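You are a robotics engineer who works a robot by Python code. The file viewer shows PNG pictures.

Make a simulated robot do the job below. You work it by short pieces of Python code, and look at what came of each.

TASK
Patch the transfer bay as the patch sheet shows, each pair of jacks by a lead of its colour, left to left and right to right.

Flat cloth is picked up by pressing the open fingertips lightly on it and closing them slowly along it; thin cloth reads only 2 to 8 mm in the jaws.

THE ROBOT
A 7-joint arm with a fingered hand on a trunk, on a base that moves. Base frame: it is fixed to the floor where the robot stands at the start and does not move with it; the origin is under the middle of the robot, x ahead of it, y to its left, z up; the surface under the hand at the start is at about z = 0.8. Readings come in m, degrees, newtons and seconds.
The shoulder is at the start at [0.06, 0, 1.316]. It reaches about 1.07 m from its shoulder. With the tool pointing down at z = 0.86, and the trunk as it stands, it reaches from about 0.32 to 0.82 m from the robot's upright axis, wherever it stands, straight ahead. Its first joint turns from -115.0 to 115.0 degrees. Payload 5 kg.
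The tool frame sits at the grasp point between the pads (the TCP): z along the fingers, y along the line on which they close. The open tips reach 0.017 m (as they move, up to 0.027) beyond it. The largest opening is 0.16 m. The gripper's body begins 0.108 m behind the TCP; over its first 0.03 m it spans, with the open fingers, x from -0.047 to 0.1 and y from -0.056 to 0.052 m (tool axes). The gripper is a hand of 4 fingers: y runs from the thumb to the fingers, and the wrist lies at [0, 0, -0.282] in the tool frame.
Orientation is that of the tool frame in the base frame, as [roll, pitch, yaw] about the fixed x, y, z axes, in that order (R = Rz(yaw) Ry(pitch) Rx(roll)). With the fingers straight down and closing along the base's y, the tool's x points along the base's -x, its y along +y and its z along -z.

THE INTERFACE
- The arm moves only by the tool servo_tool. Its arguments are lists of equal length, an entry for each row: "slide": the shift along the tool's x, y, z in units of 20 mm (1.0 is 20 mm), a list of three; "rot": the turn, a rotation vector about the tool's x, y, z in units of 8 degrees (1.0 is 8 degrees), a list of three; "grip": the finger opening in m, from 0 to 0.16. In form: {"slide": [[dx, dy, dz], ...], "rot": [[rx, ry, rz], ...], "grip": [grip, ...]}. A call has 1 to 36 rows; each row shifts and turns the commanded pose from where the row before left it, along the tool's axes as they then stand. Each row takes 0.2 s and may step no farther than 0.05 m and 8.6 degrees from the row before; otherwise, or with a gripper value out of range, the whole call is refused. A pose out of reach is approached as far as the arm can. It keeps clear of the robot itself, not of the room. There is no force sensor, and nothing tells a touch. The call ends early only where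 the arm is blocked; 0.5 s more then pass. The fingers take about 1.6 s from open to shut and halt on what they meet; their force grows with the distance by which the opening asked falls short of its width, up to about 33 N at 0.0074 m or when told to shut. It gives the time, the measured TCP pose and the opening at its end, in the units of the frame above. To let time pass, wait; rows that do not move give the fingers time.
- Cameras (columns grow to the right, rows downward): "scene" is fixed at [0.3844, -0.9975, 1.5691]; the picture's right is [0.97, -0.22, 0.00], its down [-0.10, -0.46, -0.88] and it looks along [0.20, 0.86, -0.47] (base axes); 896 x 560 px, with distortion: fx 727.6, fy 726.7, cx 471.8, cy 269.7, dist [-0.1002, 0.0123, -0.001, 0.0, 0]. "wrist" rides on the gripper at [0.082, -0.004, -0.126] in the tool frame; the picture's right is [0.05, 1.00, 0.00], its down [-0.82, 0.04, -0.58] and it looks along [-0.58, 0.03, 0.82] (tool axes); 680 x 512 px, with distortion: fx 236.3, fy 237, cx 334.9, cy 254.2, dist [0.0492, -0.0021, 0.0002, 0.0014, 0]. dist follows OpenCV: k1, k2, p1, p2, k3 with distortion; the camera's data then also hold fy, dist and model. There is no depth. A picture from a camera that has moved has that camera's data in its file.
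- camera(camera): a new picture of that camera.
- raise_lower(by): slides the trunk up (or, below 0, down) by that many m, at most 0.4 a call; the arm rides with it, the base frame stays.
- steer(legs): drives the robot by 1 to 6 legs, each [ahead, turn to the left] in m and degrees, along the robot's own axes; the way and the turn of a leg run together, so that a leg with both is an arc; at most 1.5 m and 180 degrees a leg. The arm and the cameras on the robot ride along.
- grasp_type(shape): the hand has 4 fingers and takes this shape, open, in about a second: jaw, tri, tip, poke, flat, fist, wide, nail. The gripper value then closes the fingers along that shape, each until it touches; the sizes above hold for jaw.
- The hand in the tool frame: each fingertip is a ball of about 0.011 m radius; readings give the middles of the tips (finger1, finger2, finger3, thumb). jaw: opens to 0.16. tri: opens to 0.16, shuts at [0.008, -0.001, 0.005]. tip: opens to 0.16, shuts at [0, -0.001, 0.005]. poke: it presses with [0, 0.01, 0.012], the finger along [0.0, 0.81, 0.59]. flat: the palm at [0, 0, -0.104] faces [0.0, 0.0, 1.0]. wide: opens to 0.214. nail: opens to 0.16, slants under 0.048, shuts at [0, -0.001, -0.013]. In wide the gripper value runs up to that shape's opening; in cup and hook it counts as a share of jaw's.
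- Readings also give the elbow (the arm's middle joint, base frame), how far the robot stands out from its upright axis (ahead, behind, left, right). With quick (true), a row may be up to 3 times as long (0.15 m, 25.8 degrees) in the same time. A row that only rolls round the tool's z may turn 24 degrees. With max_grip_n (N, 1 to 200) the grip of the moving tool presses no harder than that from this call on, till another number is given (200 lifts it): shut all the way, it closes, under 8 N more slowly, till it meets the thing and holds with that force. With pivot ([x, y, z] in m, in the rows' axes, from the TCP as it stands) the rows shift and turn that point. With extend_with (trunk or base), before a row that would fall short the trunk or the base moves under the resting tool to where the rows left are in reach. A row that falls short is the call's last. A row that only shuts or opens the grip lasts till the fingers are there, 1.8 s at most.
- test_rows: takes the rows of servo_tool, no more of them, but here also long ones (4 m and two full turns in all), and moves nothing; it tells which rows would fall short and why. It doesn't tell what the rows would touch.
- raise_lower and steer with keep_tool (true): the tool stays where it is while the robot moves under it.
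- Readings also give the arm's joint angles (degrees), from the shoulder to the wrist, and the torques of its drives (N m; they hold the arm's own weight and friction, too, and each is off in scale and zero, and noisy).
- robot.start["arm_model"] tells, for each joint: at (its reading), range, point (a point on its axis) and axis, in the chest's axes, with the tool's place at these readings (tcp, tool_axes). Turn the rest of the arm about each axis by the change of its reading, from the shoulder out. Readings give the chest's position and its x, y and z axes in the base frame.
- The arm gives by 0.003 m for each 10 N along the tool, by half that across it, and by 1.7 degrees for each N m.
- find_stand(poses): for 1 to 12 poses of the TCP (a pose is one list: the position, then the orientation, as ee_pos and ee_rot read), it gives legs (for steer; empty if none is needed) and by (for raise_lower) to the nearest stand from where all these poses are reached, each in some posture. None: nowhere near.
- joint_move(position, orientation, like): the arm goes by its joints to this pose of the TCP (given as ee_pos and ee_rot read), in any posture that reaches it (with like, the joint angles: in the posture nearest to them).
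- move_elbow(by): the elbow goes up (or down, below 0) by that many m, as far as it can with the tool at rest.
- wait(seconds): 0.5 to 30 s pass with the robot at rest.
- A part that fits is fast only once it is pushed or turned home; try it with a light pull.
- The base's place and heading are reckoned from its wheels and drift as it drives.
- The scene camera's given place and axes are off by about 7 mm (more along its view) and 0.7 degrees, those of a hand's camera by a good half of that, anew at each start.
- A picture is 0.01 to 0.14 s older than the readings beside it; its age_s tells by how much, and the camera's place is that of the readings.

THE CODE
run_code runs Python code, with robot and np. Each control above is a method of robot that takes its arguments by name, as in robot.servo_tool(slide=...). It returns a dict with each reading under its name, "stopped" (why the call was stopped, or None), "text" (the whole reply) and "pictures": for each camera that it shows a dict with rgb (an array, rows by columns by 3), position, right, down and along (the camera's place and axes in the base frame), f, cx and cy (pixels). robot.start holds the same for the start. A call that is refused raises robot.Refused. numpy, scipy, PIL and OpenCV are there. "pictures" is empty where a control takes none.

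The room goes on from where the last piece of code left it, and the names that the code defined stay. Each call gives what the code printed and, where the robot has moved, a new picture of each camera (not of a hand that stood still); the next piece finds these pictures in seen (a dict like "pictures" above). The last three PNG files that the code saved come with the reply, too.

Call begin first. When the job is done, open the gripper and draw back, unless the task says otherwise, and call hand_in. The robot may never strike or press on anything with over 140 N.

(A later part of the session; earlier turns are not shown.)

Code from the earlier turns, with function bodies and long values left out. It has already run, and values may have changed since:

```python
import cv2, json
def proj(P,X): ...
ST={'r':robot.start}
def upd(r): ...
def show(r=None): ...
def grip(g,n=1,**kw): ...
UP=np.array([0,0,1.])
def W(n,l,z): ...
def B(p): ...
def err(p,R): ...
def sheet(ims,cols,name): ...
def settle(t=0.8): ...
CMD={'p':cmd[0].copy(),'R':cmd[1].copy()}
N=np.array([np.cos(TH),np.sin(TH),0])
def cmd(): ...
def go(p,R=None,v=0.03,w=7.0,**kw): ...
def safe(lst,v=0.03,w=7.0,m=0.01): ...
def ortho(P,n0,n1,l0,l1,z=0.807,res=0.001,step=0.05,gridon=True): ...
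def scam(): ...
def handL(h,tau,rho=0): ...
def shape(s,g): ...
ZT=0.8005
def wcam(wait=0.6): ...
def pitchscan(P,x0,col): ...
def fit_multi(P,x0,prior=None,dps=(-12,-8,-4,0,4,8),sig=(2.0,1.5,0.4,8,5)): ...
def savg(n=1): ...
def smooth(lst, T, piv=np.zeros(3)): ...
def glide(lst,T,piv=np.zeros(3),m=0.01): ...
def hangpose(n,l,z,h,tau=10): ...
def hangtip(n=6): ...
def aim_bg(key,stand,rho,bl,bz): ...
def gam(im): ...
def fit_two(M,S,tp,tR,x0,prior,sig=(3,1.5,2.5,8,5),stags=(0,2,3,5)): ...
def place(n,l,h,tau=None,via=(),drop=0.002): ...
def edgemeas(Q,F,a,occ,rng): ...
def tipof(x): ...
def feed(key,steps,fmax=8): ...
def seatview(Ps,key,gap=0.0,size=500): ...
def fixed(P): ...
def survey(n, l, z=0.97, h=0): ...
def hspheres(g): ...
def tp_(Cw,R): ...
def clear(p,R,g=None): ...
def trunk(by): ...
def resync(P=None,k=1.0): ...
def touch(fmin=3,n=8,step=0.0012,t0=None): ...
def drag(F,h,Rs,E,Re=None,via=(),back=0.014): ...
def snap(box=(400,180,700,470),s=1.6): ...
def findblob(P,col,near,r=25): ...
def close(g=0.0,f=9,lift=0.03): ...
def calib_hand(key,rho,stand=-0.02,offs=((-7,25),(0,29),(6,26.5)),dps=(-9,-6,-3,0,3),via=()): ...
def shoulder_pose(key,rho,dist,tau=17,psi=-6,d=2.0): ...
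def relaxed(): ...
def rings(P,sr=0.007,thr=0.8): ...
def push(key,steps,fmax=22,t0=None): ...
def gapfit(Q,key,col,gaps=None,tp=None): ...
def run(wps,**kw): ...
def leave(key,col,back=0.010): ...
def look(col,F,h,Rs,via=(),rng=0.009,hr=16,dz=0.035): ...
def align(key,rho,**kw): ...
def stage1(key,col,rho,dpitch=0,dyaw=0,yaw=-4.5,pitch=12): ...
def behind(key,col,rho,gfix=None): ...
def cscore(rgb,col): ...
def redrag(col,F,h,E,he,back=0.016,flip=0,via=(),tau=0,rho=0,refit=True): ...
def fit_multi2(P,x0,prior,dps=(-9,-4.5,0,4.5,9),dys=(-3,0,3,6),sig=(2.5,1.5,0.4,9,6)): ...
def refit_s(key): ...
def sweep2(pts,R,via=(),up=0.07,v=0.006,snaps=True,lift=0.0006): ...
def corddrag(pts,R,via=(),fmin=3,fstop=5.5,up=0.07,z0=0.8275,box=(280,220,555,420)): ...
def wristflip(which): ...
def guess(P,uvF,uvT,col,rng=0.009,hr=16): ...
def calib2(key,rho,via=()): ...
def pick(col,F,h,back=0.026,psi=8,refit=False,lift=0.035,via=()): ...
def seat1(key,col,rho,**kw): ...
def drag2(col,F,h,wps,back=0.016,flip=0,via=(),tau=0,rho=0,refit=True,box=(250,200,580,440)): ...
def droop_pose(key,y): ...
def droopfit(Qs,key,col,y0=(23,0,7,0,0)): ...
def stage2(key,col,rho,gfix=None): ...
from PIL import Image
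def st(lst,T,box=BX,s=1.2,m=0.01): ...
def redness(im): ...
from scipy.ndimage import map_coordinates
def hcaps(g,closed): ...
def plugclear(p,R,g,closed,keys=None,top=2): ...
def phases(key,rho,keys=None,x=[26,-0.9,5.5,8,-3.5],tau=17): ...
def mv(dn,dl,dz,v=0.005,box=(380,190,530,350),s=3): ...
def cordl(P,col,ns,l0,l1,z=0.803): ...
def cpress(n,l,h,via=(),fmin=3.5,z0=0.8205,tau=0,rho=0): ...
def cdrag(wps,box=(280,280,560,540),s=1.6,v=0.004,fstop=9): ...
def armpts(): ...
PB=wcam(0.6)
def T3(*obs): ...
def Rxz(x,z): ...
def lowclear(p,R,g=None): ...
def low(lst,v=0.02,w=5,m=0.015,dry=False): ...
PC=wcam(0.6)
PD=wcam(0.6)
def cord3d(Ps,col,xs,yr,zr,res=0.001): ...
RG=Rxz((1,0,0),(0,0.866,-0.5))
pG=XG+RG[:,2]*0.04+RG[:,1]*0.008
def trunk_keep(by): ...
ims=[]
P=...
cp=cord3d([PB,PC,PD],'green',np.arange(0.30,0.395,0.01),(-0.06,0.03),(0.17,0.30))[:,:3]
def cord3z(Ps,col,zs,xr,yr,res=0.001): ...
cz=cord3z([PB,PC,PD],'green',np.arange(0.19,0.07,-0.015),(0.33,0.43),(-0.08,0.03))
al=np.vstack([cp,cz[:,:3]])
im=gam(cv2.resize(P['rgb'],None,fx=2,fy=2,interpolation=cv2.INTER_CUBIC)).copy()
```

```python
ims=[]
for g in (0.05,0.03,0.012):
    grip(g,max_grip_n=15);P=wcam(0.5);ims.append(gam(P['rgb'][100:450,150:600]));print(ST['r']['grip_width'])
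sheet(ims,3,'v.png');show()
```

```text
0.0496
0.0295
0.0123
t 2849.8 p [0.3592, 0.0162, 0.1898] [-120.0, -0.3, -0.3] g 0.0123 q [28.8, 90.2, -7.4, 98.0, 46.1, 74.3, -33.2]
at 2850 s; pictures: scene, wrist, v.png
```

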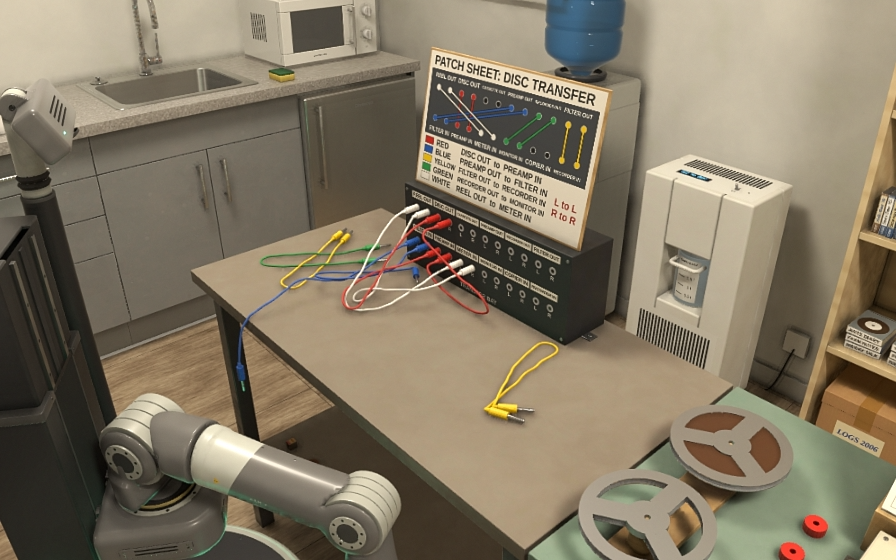

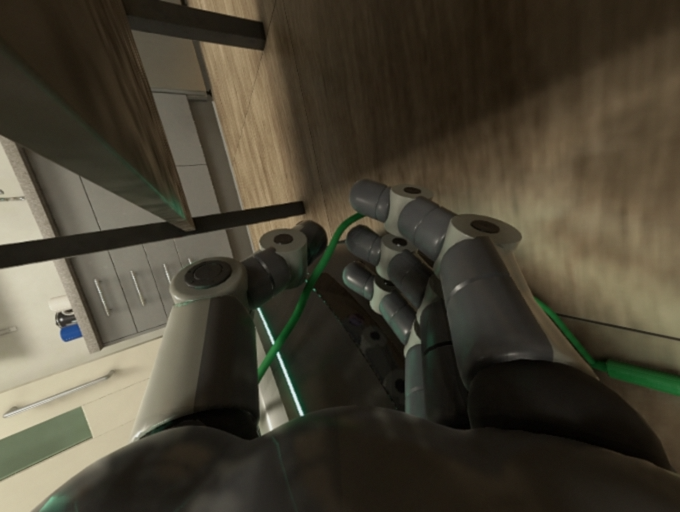

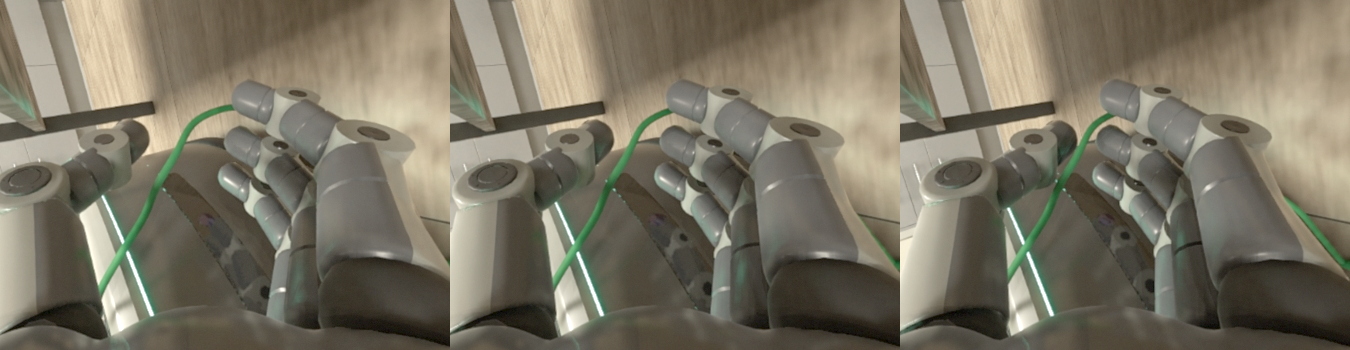

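```python
grip(0.0,max_grip_n=20);P=wcam(0.5);ims=[gam(P['rgb'][100:450,150:600])];print(ST['r']['grip_width'],ST['r']['fingertips'])
for d in (0.03,0.07):
    low([(pG-RG[:,2]*d+UP*d*0.3,RG)],v=0.005,m=0.006);P=wcam(0.5);ims.append(gam(P['rgb'][100:450,150:600]))
sheet(ims,3,'v.png');show()
```

```text
0.0 [[0.0297, -0.0068, 0.0026], [0.0001, 0.0097, 0.0084], [-0.0299, -0.0049, 0.0016], [0.0004, -0.0071, 0.0042]]
clear 0.015 cam/shelf elbow [ 0.24  -0.37   0.746] wrist [ 0.185 -0.398  0.356] [30.4, 86.9, -9.0, 99.4, 42.7, 76.7, -32.9]
clear 0.022 f/base elbow [ 0.226 -0.378  0.775] wrist [ 0.166 -0.428  0.388] [32.5, 82.6, -11.2, 100.6, 37.5, 80.2, -32.6]
t 2857.1 p [0.3583, -0.0435, 0.2471] [-120.0, -0.3, -0.3] g 0.0 q [32.5, 82.7, -11.2, 100.6, 37.5, 80.2, -32.6]
at 2857 s; pictures: scene, wrist, v.png
```

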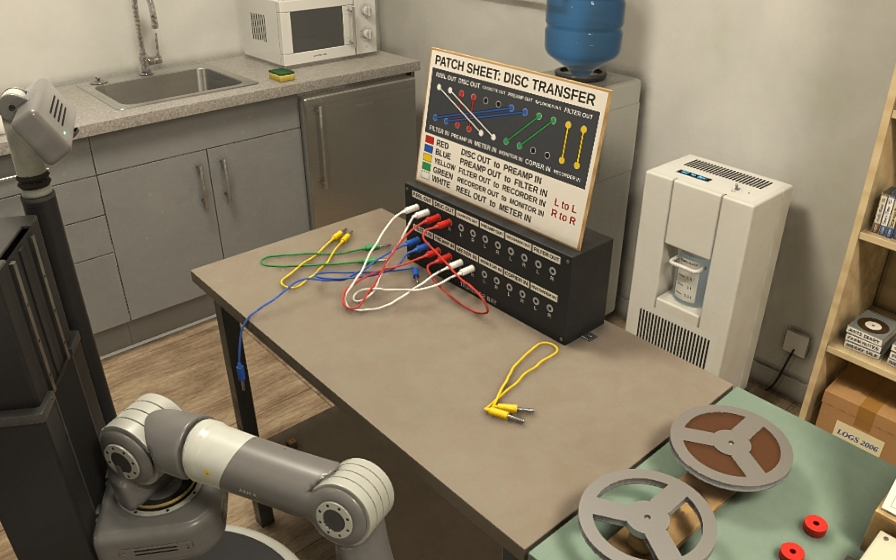

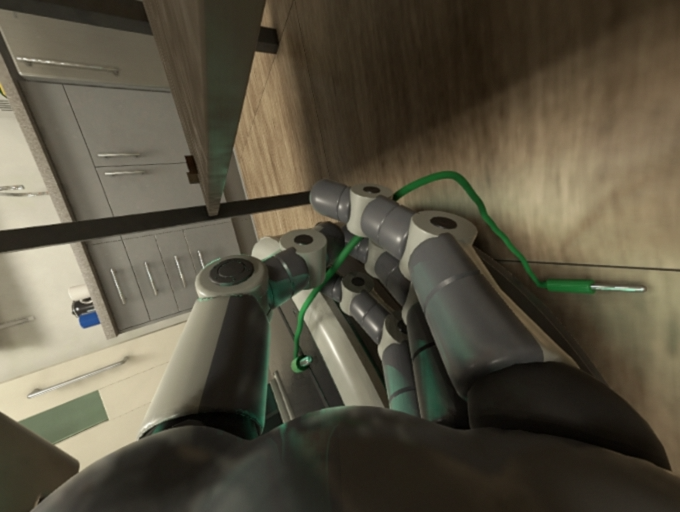

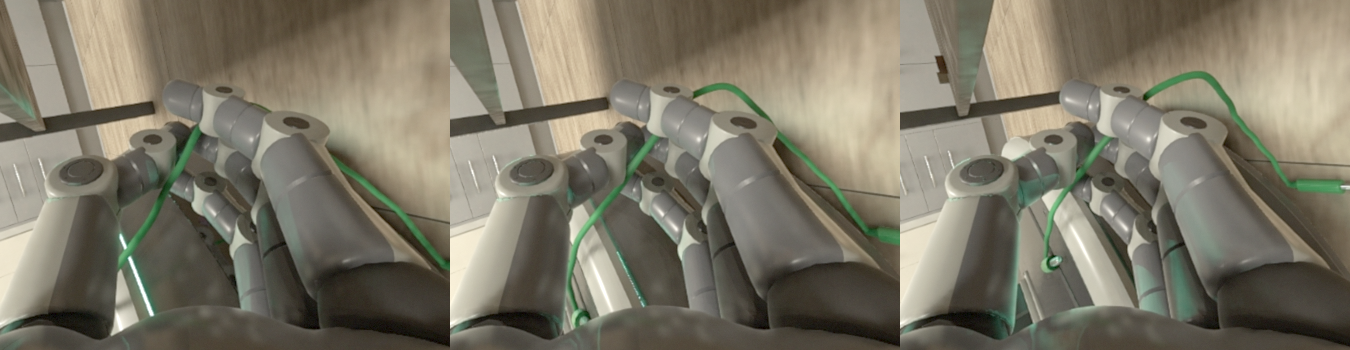

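```python
ims=[]
def tiltR(a): return Rxz((1,0,0),(0,np.sin(np.radians(a)),-np.cos(np.radians(a))))
for p,a in (((0.355,-0.07,0.30),45),((0.35,-0.10,0.37),28),((0.345,-0.14,0.45),12)):
    low([(np.array(p),tiltR(a))],v=0.008,w=2,m=0.012);P=wcam(0.5);ims.append(gam(cv2.resize(P['rgb'],(595,448))))
    if B(np.array(ST['r']['elbow']))[0]>0.25: print('elbow');break
sheet(ims,3,'v.png');show()
```

```text
clear 0.025 f/base elbow [ 0.259 -0.339  0.879] wrist [ 0.174 -0.408  0.499] [24.8, 67.3, -17.2, 116.6, 47.9, 68.0, -31.8]
elbow
t 2859.7 p [0.3547, -0.0691, 0.2981] [-134.7, -0.4, -0.1] g 0.0 q [24.9, 67.4, -17.2, 116.4, 47.8, 68.1, -31.7]
at 2860 s; pictures: scene, wrist, v.png
```

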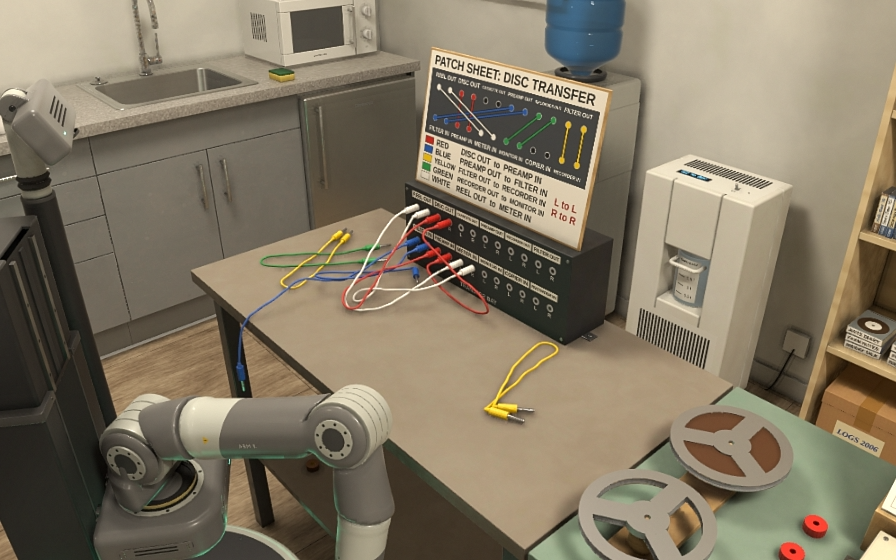

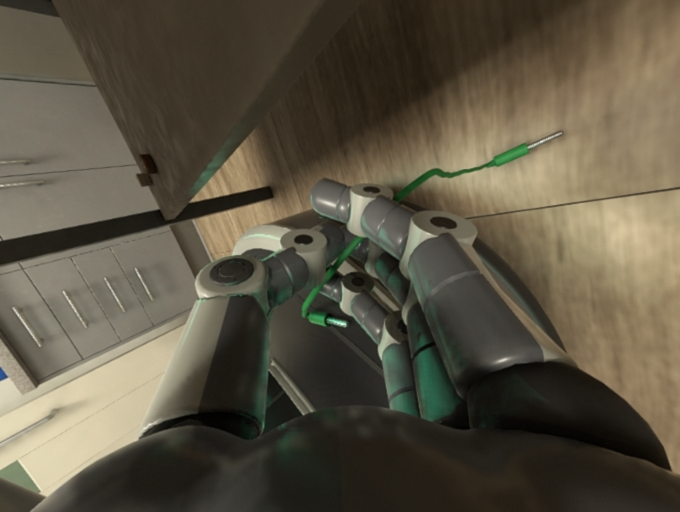

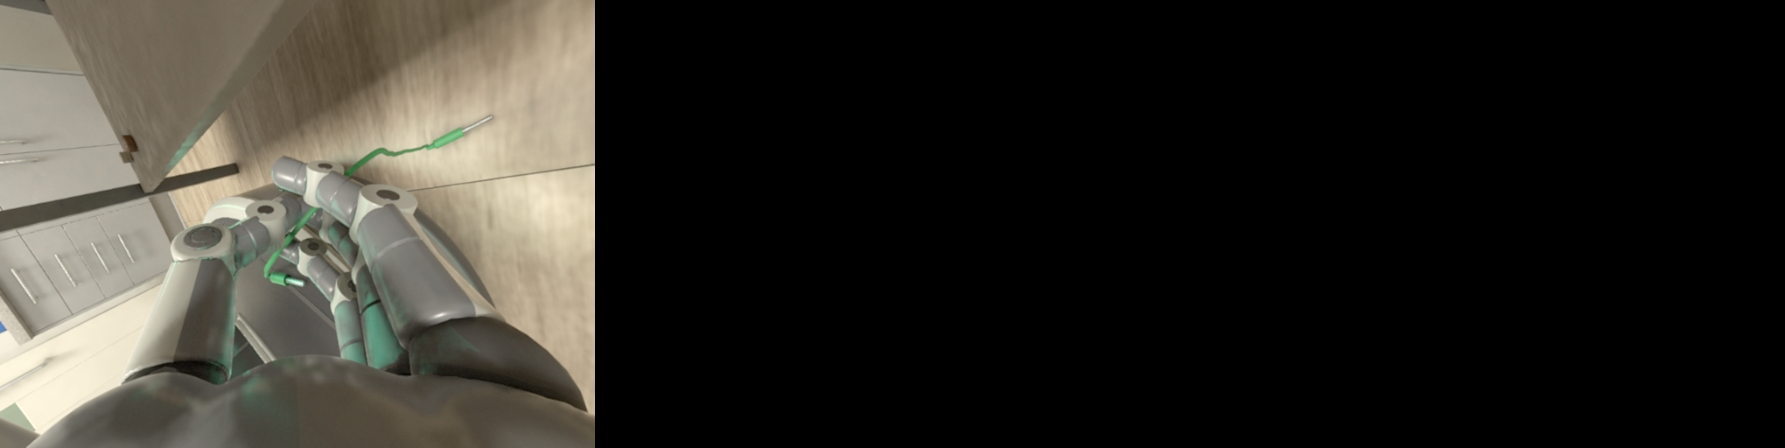

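```python
ims=[]
def shot(): P=wcam(0.5);ims.append(gam(cv2.resize(P['rgb'],(595,448))));return P
trunk(0.08);shot();trunk(0.10);shot()
low([(np.array((0.355,-0.15,0.49)),tiltR(35))],v=0.008,w=2,m=0.012);shot()
sheet(ims,3,'v.png');show()
```

```text
trunk [-0.45, 0.54] off [ 0.5145  0.3547 -2.0489] [-0.3 -0.1 -1.8] [ 0.2996 -0.4003 -0.099 ]
trunk [-0.55, 0.44] off [ 0.81    0.307  -1.8148] [-0.1  0.6 -2.2] [ 0.2996 -0.4003 -0.099 ]
clear 0.1 cam/apron elbow [ 0.253 -0.331  1.083] wrist [ 0.152 -0.446  0.719] [24.0, 63.0, -23.7, 115.9, 46.4, 64.3, -28.9]
t 2873.2 p [0.3542, -0.1484, 0.4891] [-144.9, -0.2, -0.3] g 0.0 q [24.0, 62.9, -23.7, 116.0, 46.4, 64.3, -28.9]
at 2873 s; pictures: scene, wrist, v.png
```

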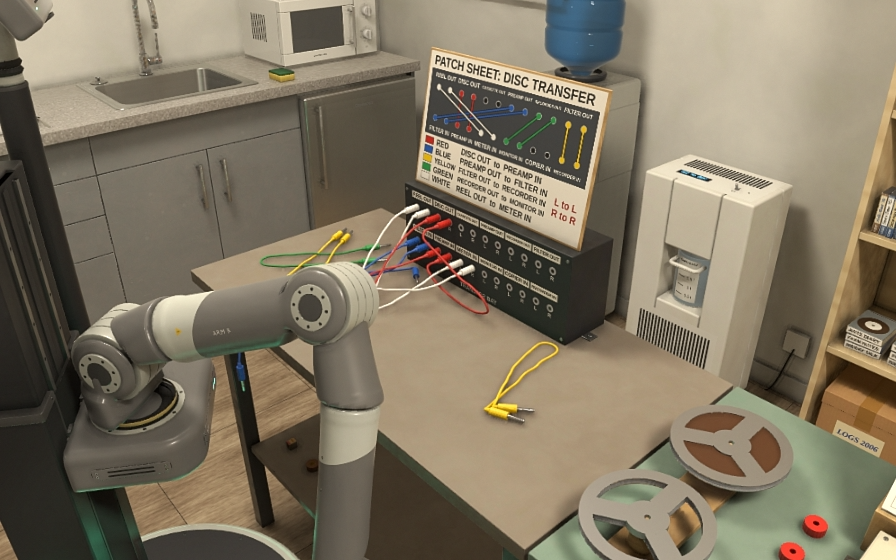

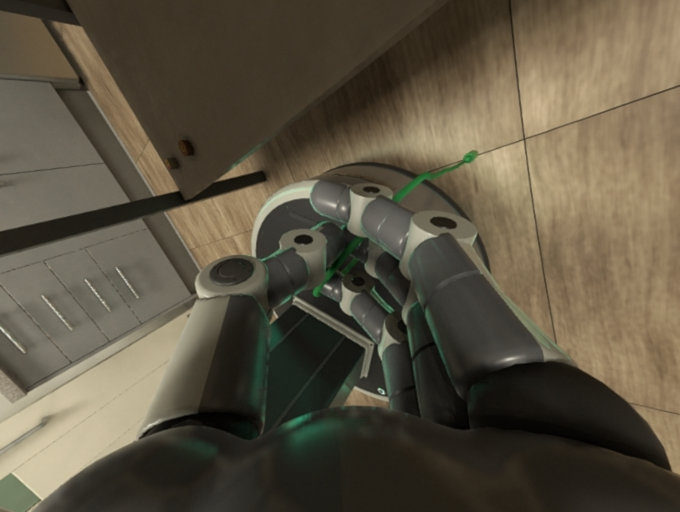

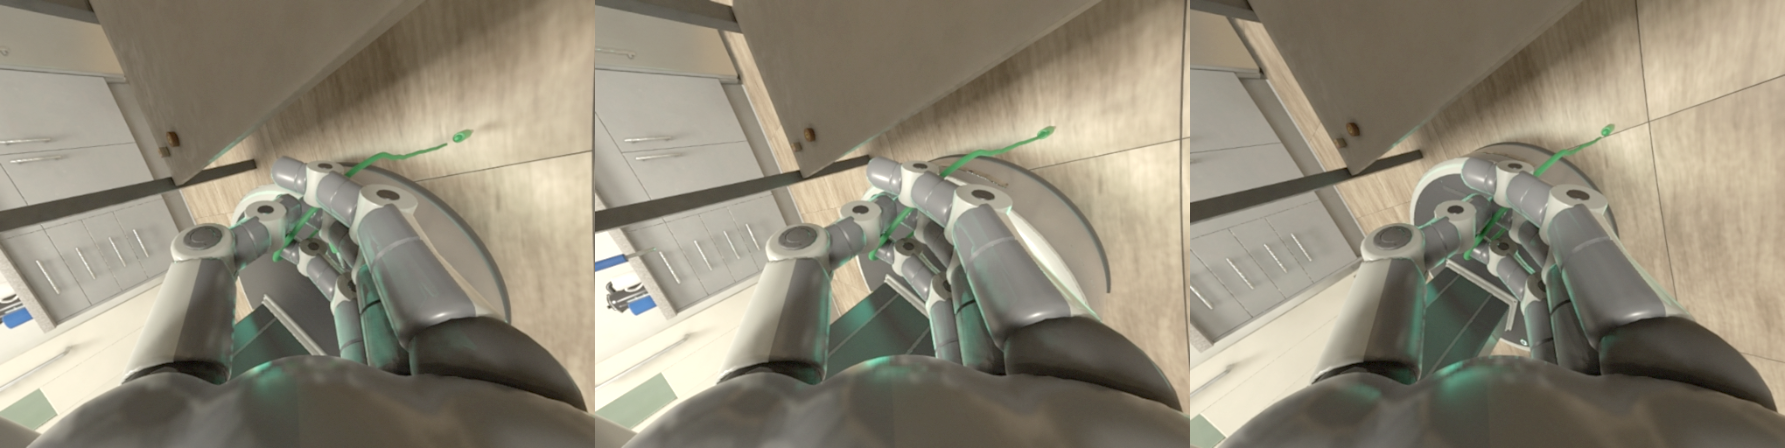

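```python
ims=[]
trunk(0.18);trunk(0.18);ims.append(snap((200,100,560,560),1))
low([(np.array((0.38,-0.20,0.98)),tiltR(22))],v=0.012,w=2,m=0.012);ims.append(snap((200,100,560,560),1))
low([(np.array((0.39,-0.21,1.14)),tiltR(10))],v=0.012,w=2,m=0.012);ims.append(snap((200,100,560,560),1))
low([(np.array((0.39,-0.21,1.28)),tiltR(5))],v=0.012,w=2,m=0.012);ims.append(snap((200,100,560,560),1))
sheet(ims,4,'v.png');show()
```

```text
trunk [-0.73, 0.26] off [ 0.7223  0.0375 -0.3035] [ 0.3  0.7 -0.3] [-0.0008 -0.3    -0.3   ]
trunk [-0.91, 0.08] off [ 0.2348 -0.1466 -1.0481] [ 0.3 -0.6 -1.8] [ 0.0995 -0.2003 -0.2998]
clear 0.08 f/top elbow [ 0.253 -0.237  1.561] wrist [ 0.178 -0.452  1.239] [11.6, 43.4, -36.7, 122.2, 36.4, 62.7, -15.2]
clear 0.187 f/top elbow [ 0.186 -0.106  1.659] wrist [ 0.209 -0.418  1.418] [-12.6, 19.6, -57.1, 124.3, 11.5, 65.1, 9.8]
clear 0.341 f/top elbow [ 0.047 -0.064  1.689] wrist [ 0.219 -0.396  1.561] [-26.9, -3.4, -60.9, 116.3, -21.3, 80.3, 32.9]
t 2894.2 p [0.389, -0.2122, 1.278] [-175.1, -0.3, -0.3] g 0.0 q [-26.9, -3.4, -60.9, 116.3, -21.3, 80.3, 32.9]
at 2894 s; pictures: scene, wrist, v.png
```

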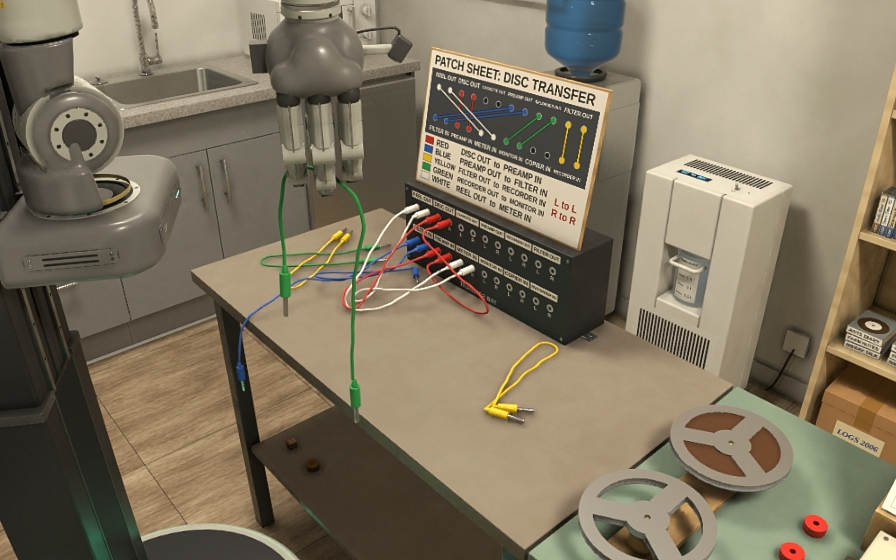

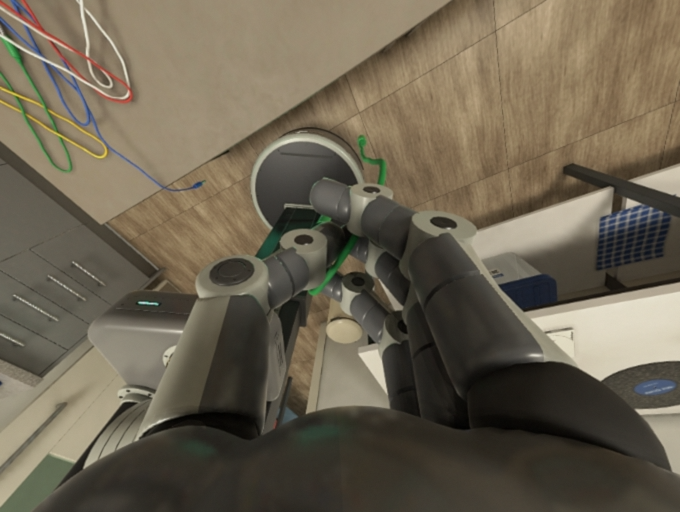

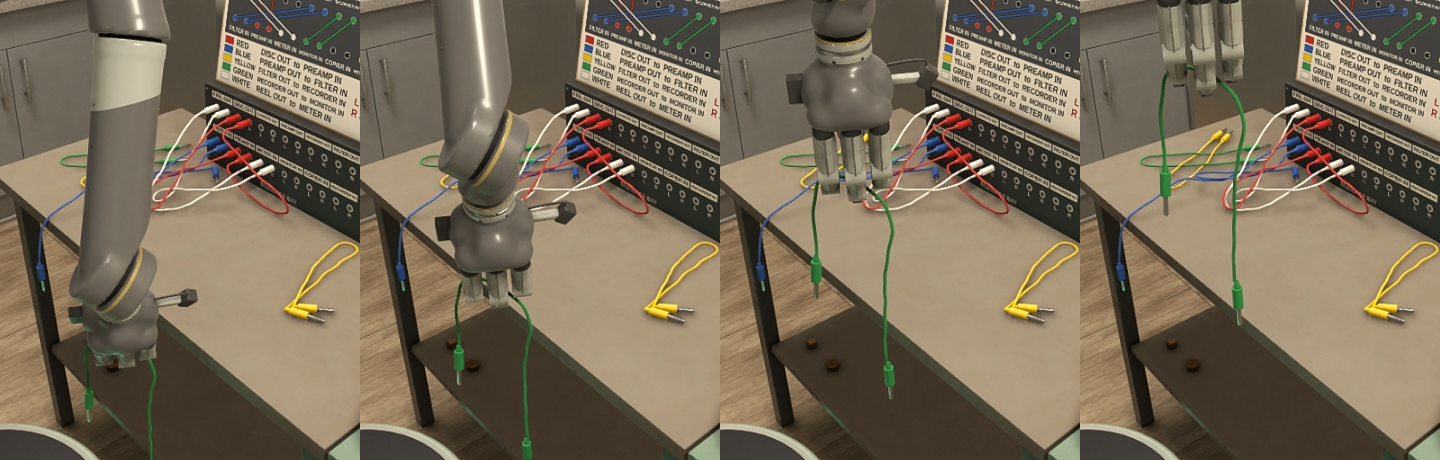

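```python
P=wcam(0.5);S=scam()
X=T3((P,(362,141)),(S,(355,394)));print('sleeve below tcp',(CMD['p']-X).round(3))
safe([(W(0.42,-0.25,1.26),handL(-180,0))],v=0.012,w=3)
a=B(armpts());print(a[3],ST['r']['joint angles'])
safe([(W(0.44,-0.18,1.24),handL(-120,0)),(W(0.45,-0.10,1.22),handL(-60,0)),(W(0.46,-0.03,1.21),handL(-40,0))],v=0.012,w=4)
settle(2);P=wcam(0.5);show()
```

```text
[ 0.401 -0.23   0.981] [ 0.235 -0.398  0.981] [array([ 0.1, -0.4]), array([-0.5, -0. ])]
sleeve below tcp [-0.011  0.02   0.299]
[ 0.1127 -0.0467  1.6857] [-39.1, 4.1, -42.0, 114.0, -17.6, 74.3, 35.5]
t 2913.9 p [0.4145, 0.2018, 1.2107] [-179.9, 0.2, 169.7] g 0.0 q [-47.9, 3.5, -18.6, 121.6, -16.4, 64.4, -68.4]
at 2914 s; pictures: scene, wrist
```

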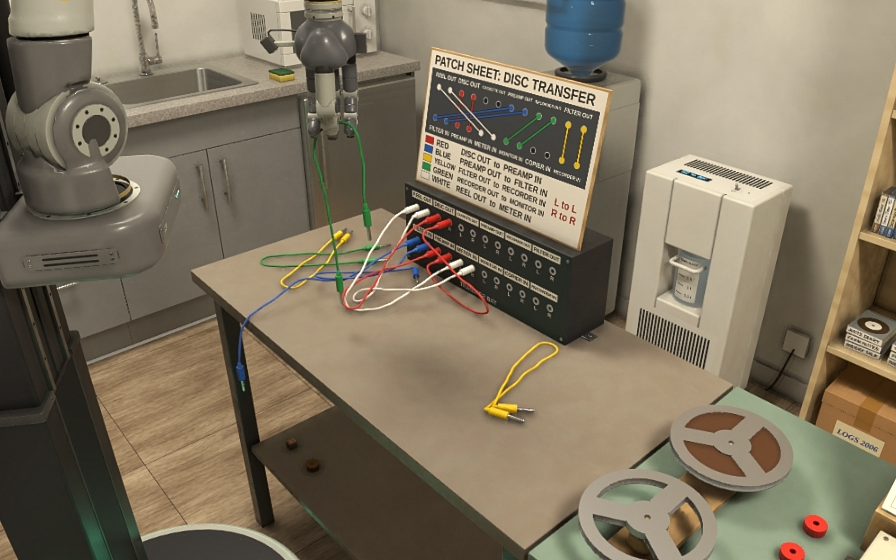

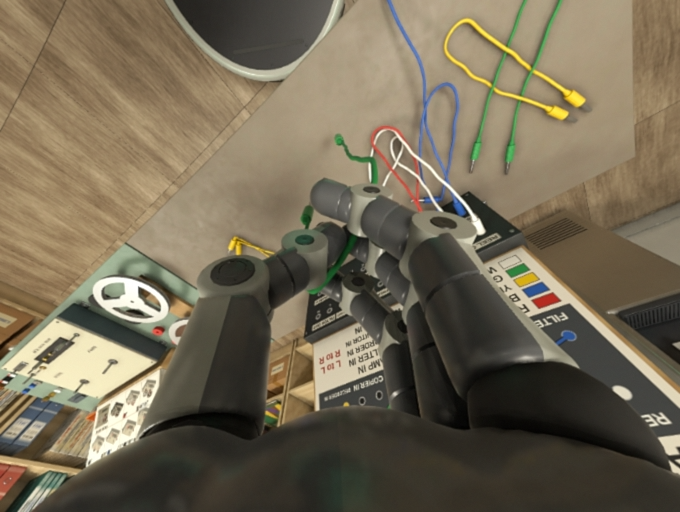

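```python
S=scam()
X1=T3((P,(339,140)),(S,(339,282)));X2=T3((P,(307,215)),(S,(367,217)))
print(B(X1-CMD['p']).round(3),B(X2-CMD['p']).round(3))
ims=[];BX=(260,120,560,440)
zt=CMD['p'][2]-(X1[2]-0.046-ZT);print('touch z',zt)
R=handL(-40,0)
glide([(W(0.465,0.02,zt+0.02),R)],3);ims.append(snap(BX,1.4))
glide([(W(0.465,0.0,zt-0.005),R),(W(0.465,-0.06,zt-0.05),R)],3);ims.append(snap(BX,1.4))
glide([(W(0.49,-0.15,zt-0.10),R)],3);ims.append(snap(BX,1.4))
sheet(ims,3,'v.png');show()
```

```text
[0.406 0.208 0.91 ] [ 0.456 -0.02   0.91 ] [array([-0.2, -0.9]), array([ 0.7, -0.2])]
[0.462 0.158 1.061] [ 0.479 -0.091  1.061] [array([-0.2, -0.6]), array([ 0.4, -0.2])]
[-0.004  0.01  -0.3  ] [ 0.019 -0.061 -0.149]
touch z 1.1460628900452772
t 2928.2 p [0.5001, 0.1129, 1.0459] [-179.9, 0.2, 169.6] g 0.0 q [-28.6, 26.5, -16.3, 120.8, 2.4, 39.7, -86.3]
at 2928 s; pictures: scene, wrist, v.png
```

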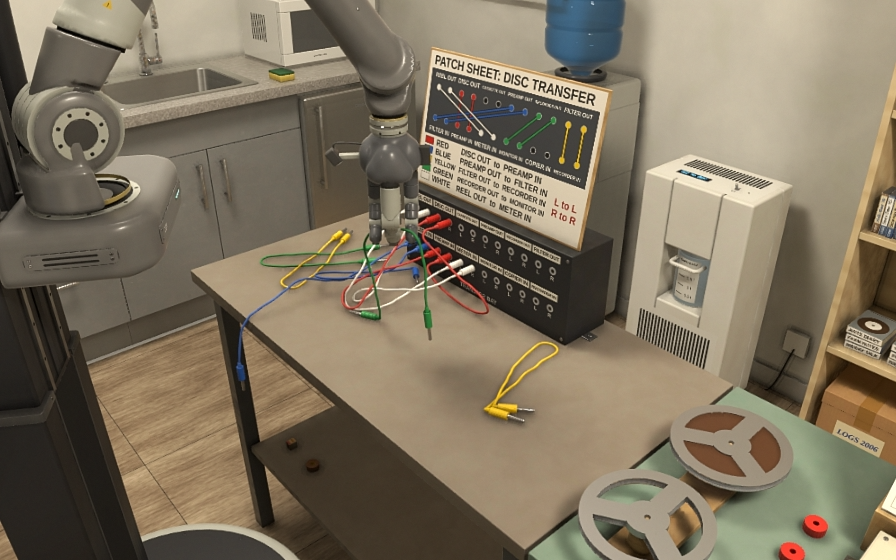

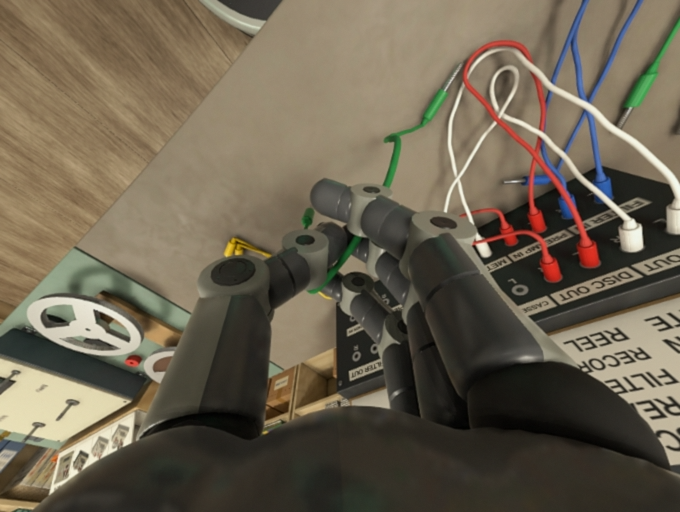

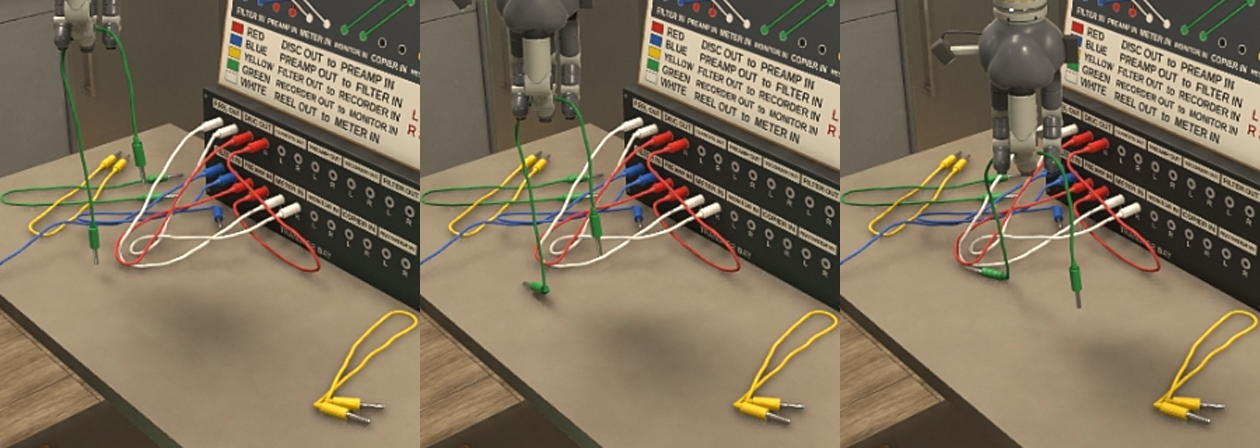

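```python
ims=[];BX=(300,160,580,460)
glide([(W(0.555,-0.195,1.01),R)],3);ims.append(snap(BX,1.5))
glide([(W(0.545,-0.20,0.99),R),(W(0.50,-0.225,0.945),R)],3);ims.append(snap(BX,1.5))
glide([(W(0.455,-0.275,0.885),R)],3);ims.append(snap(BX,1.5))
glide([(W(0.435,-0.30,0.835),R)],3,m=0.004);ims.append(snap(BX,1.5))
sheet(ims,4,'v.png');show()
```

```text
t 2945.2 p [0.5267, -0.0456, 0.8353] [-179.9, 0.2, 169.7] g 0.0 q [1.3, 55.1, -4.8, 111.7, 12.6, 15.7, -103.6]
at 2945 s; pictures: scene, wrist, v.png
```

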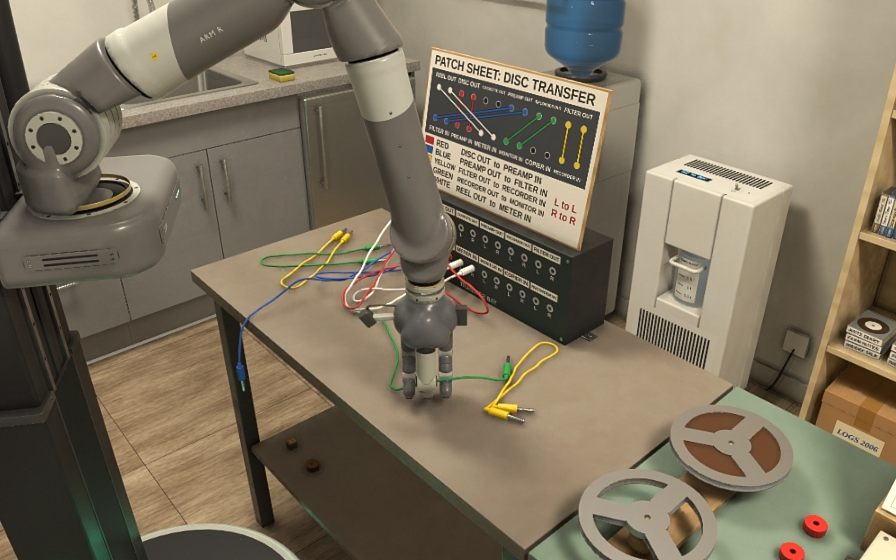

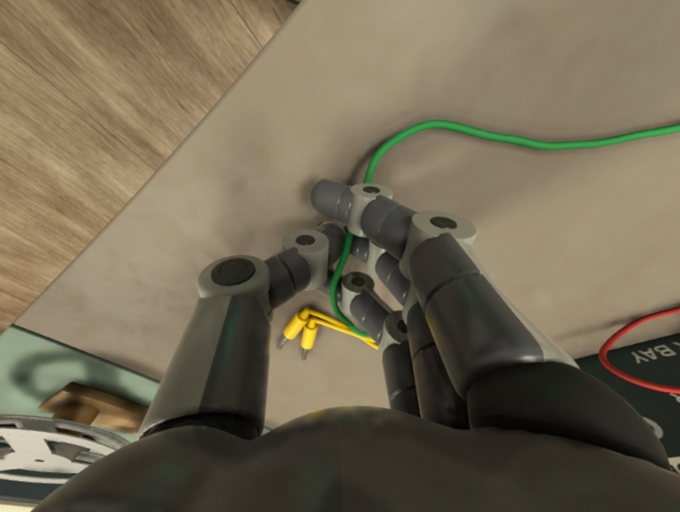

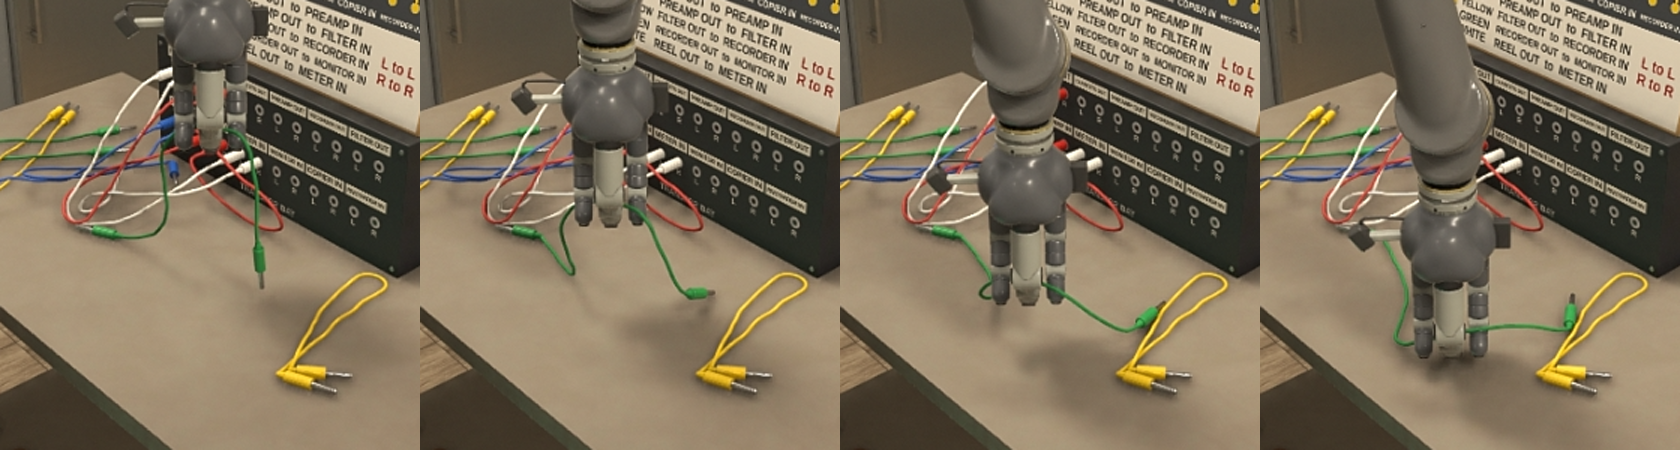

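```python
ims=[]
glide([(W(0.44,-0.255,0.828),handL(-12,0))],4,m=0.004);ims.append(snap(BX,1.5))
grip(0.02,max_grip_n=200);settle(0.5);ims.append(snap(BX,1.5));grip(0.05);go(CMD['p']+UP*0.05,v=0.006);ims.append(snap(BX,1.5))
go(CMD['p']+UP*0.08,v=0.015);ims.append(snap(BX,1.5))
shape('tip',0.004)
safe([tp_(W(0.52,-0.19,1.03),handL(0,-15))]);P=wcam(0.6);resync(P);P=wcam()
Image.fromarray(gam(ortho(P,0.32,0.76,-0.50,0.15,res=0.0006))).save('o.png')
sheet(ims,4,'v.png');show()
```

```text
t 2966.9 p [0.5447, 0.0919, 1.0332] [-179.9, -14.6, -150.7] g 0.0047 q [-17.6, 39.0, -5.8, 100.0, -18.4, 64.7, -123.6]
at 2967 s; pictures: scene, wrist, o.png, v.png
```

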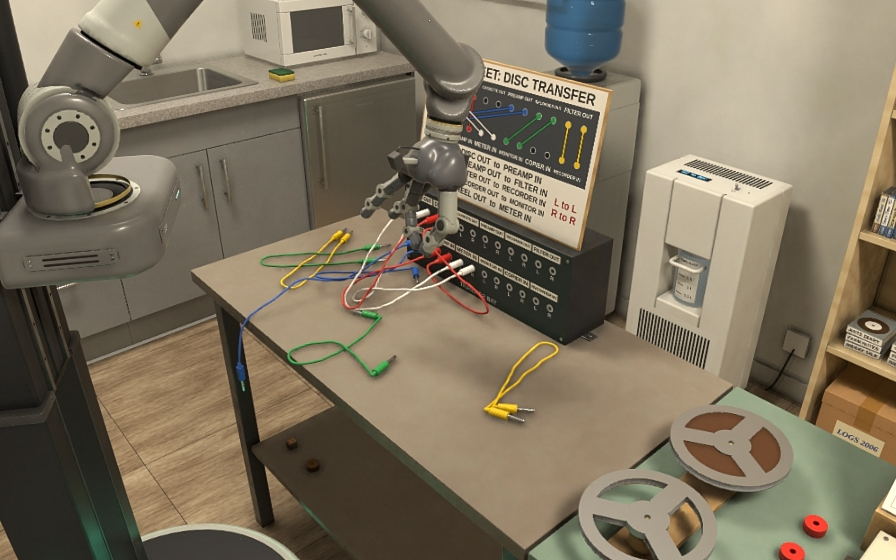

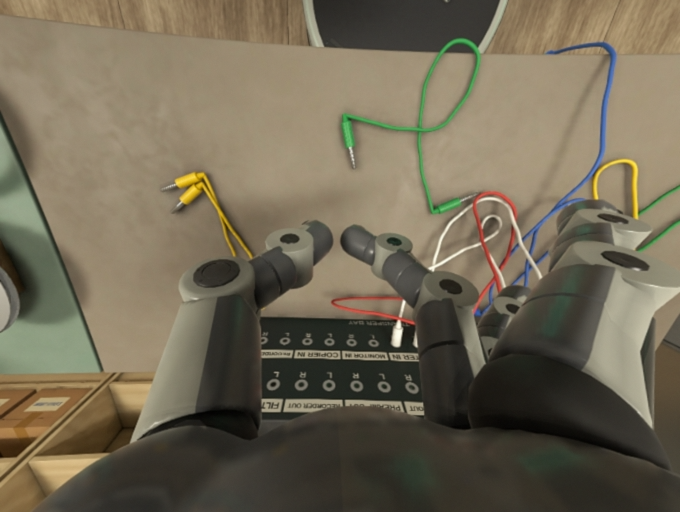

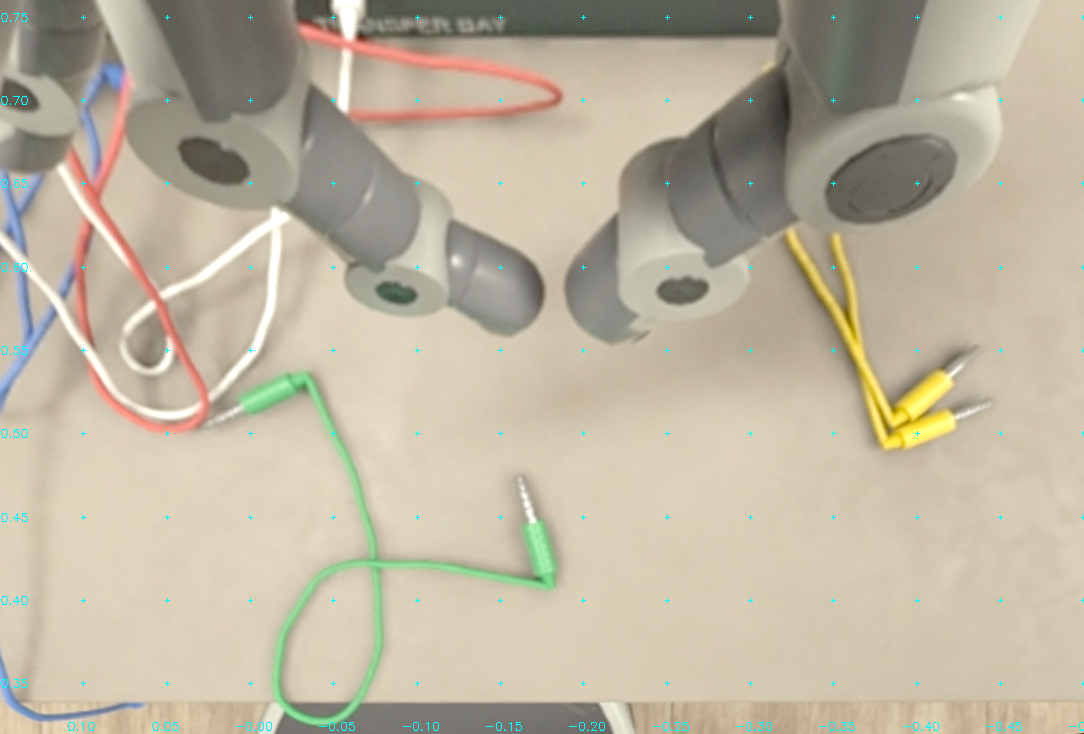

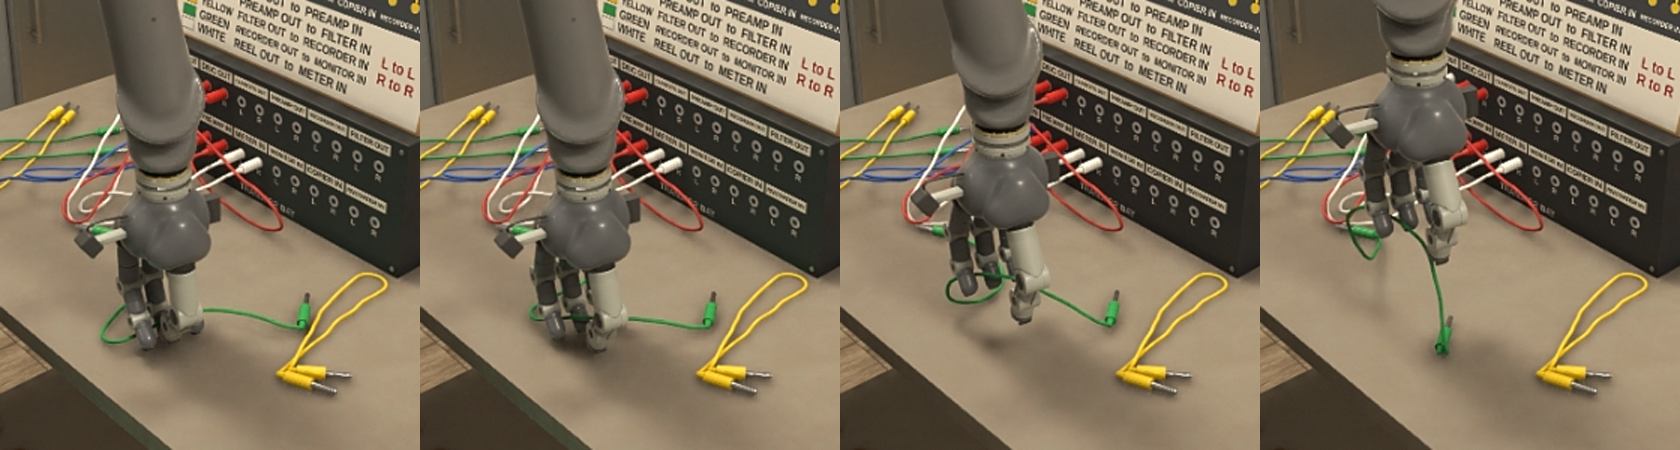

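```python
S=scam()
X=T3((P,(332,303)),(S,(487.5,310)))
S3=np.array([-0.03,0.125,-0.015])
O=np.array([0.69,-0.012])
def fork(phi,r=0.165,z=0.821,tau=4,rho=-15):
    R=handL(-max(phi,0),tau,rho);c=W(O[0]-r*np.sin(np.radians(phi)),O[1]-r*np.cos(np.radians(phi)),z);return c-R@S3,R
for phi in (-6,0,20,48): 
    p,R=fork(phi);print(phi,B(p).round(3),[(round(c*1000),n) for c,n in clear(p,R)[:3]],plugclear(p,R,0.004,False))
safe([(fork(-6,0.215)[0]+UP*0.08-N*0.02,fork(-6)[1]),(fork(-6,0.215)[0]+UP*0.01,fork(-6)[1])],v=0.015,m=0.004)
P=wcam(0.6);resync(P,0.9);show()
Image.fromarray(gam(snap((400,220,600,380),5))).save('s.png')
```

```text
[0.688 0.179 0.832] [ 0.687 -0.185  0.832] [array([ 0.5, -1.2]), array([ 0.9, -0.6])]
-6 [ 0.678 -0.301  0.837] [(5, 's1/table'), (9, 's3/table'), (16, 'fi/table')] [(np.float64(89.4), 's3/B6'), (np.float64(105.4), 's1/B6')]
0 [ 0.661 -0.302  0.837] [(5, 's1/table'), (9, 's3/table'), (16, 'fi/table')] [(np.float64(91.8), 's3/B6'), (np.float64(114.1), 's1/B6')]
20 [ 0.564 -0.275  0.837] [(5, 's1/table'), (9, 's3/table'), (16, 'fi/table')] [(np.float64(102.6), 's3/B6'), (np.float64(127.3), 's3k/B6')]
48 [ 0.455 -0.185  0.837] [(5, 's1/table'), (9, 's3/table'), (16, 'fi/table')] [(np.float64(130.2), 's3/B6'), (np.float64(144.4), 's3/B5')]
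t 2972.3 p [0.7672, 0.035, 0.8494] [-164.9, 3.7, -149.4] g 0.0047 q [-13.4, 70.5, -9.5, 69.9, -17.0, 36.5, -112.3]
at 2972 s; pictures: scene, wrist, s.png
```

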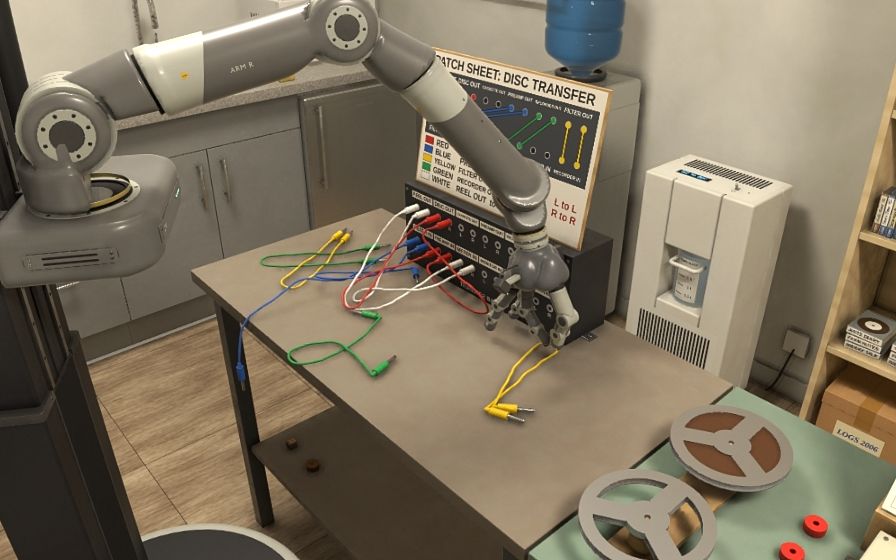

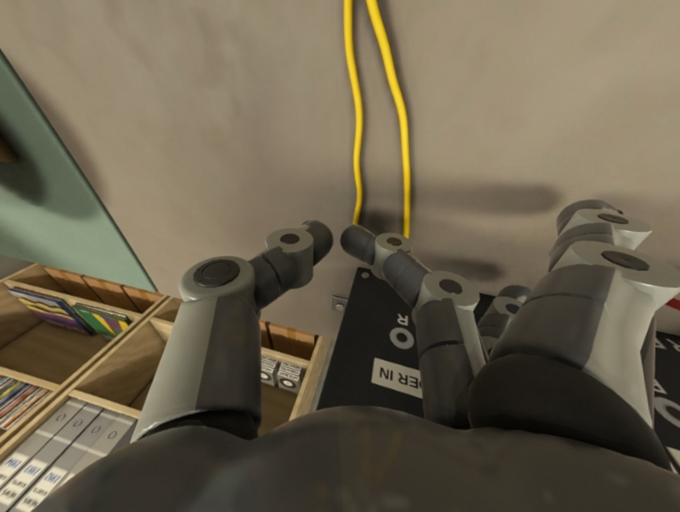

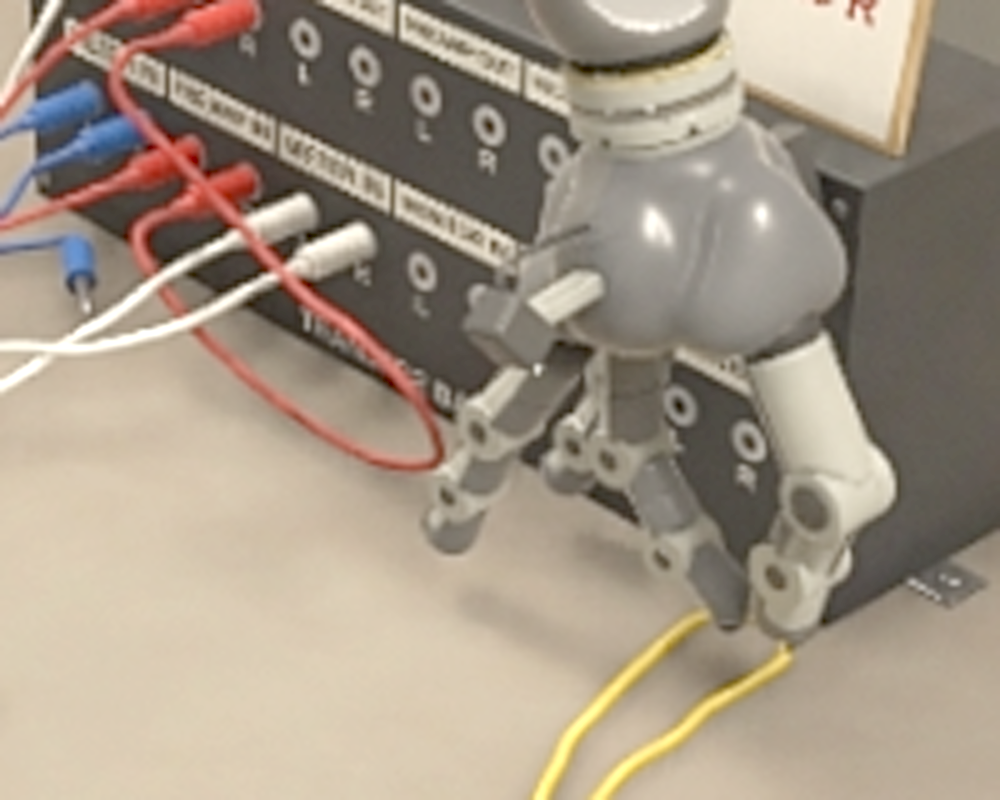

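```python
ims=[];BX=(380,220,560,390)
safe([fork(-7,0.16,0.824)],v=0.005,m=0.004);ims.append(gam(snap(BX,2.5)))
safe([fork(a,0.16,0.824) for a in (0,8,16,24)],v=0.006,w=2,m=0.004);ims.append(gam(snap(BX,2.5)))
safe([fork(a,0.165,0.825) for a in (32,40,48,54)],v=0.006,w=2,m=0.004);ims.append(gam(snap(BX,2.5)))
safe([fork(50,0.19,0.835),fork(48,0.23,0.87)],v=0.006,w=2,m=0.004);ims.append(gam(snap(BX,2.5)))
sheet(ims,4,'v.png');show()
```

```text
t 2989.7 p [0.469, 0.0035, 0.8855] [-164.6, 3.9, 162.2] g 0.0047 q [-32.2, 50.2, -23.0, 122.4, 4.9, 18.1, -69.2]
at 2990 s; pictures: scene, wrist, v.png
```

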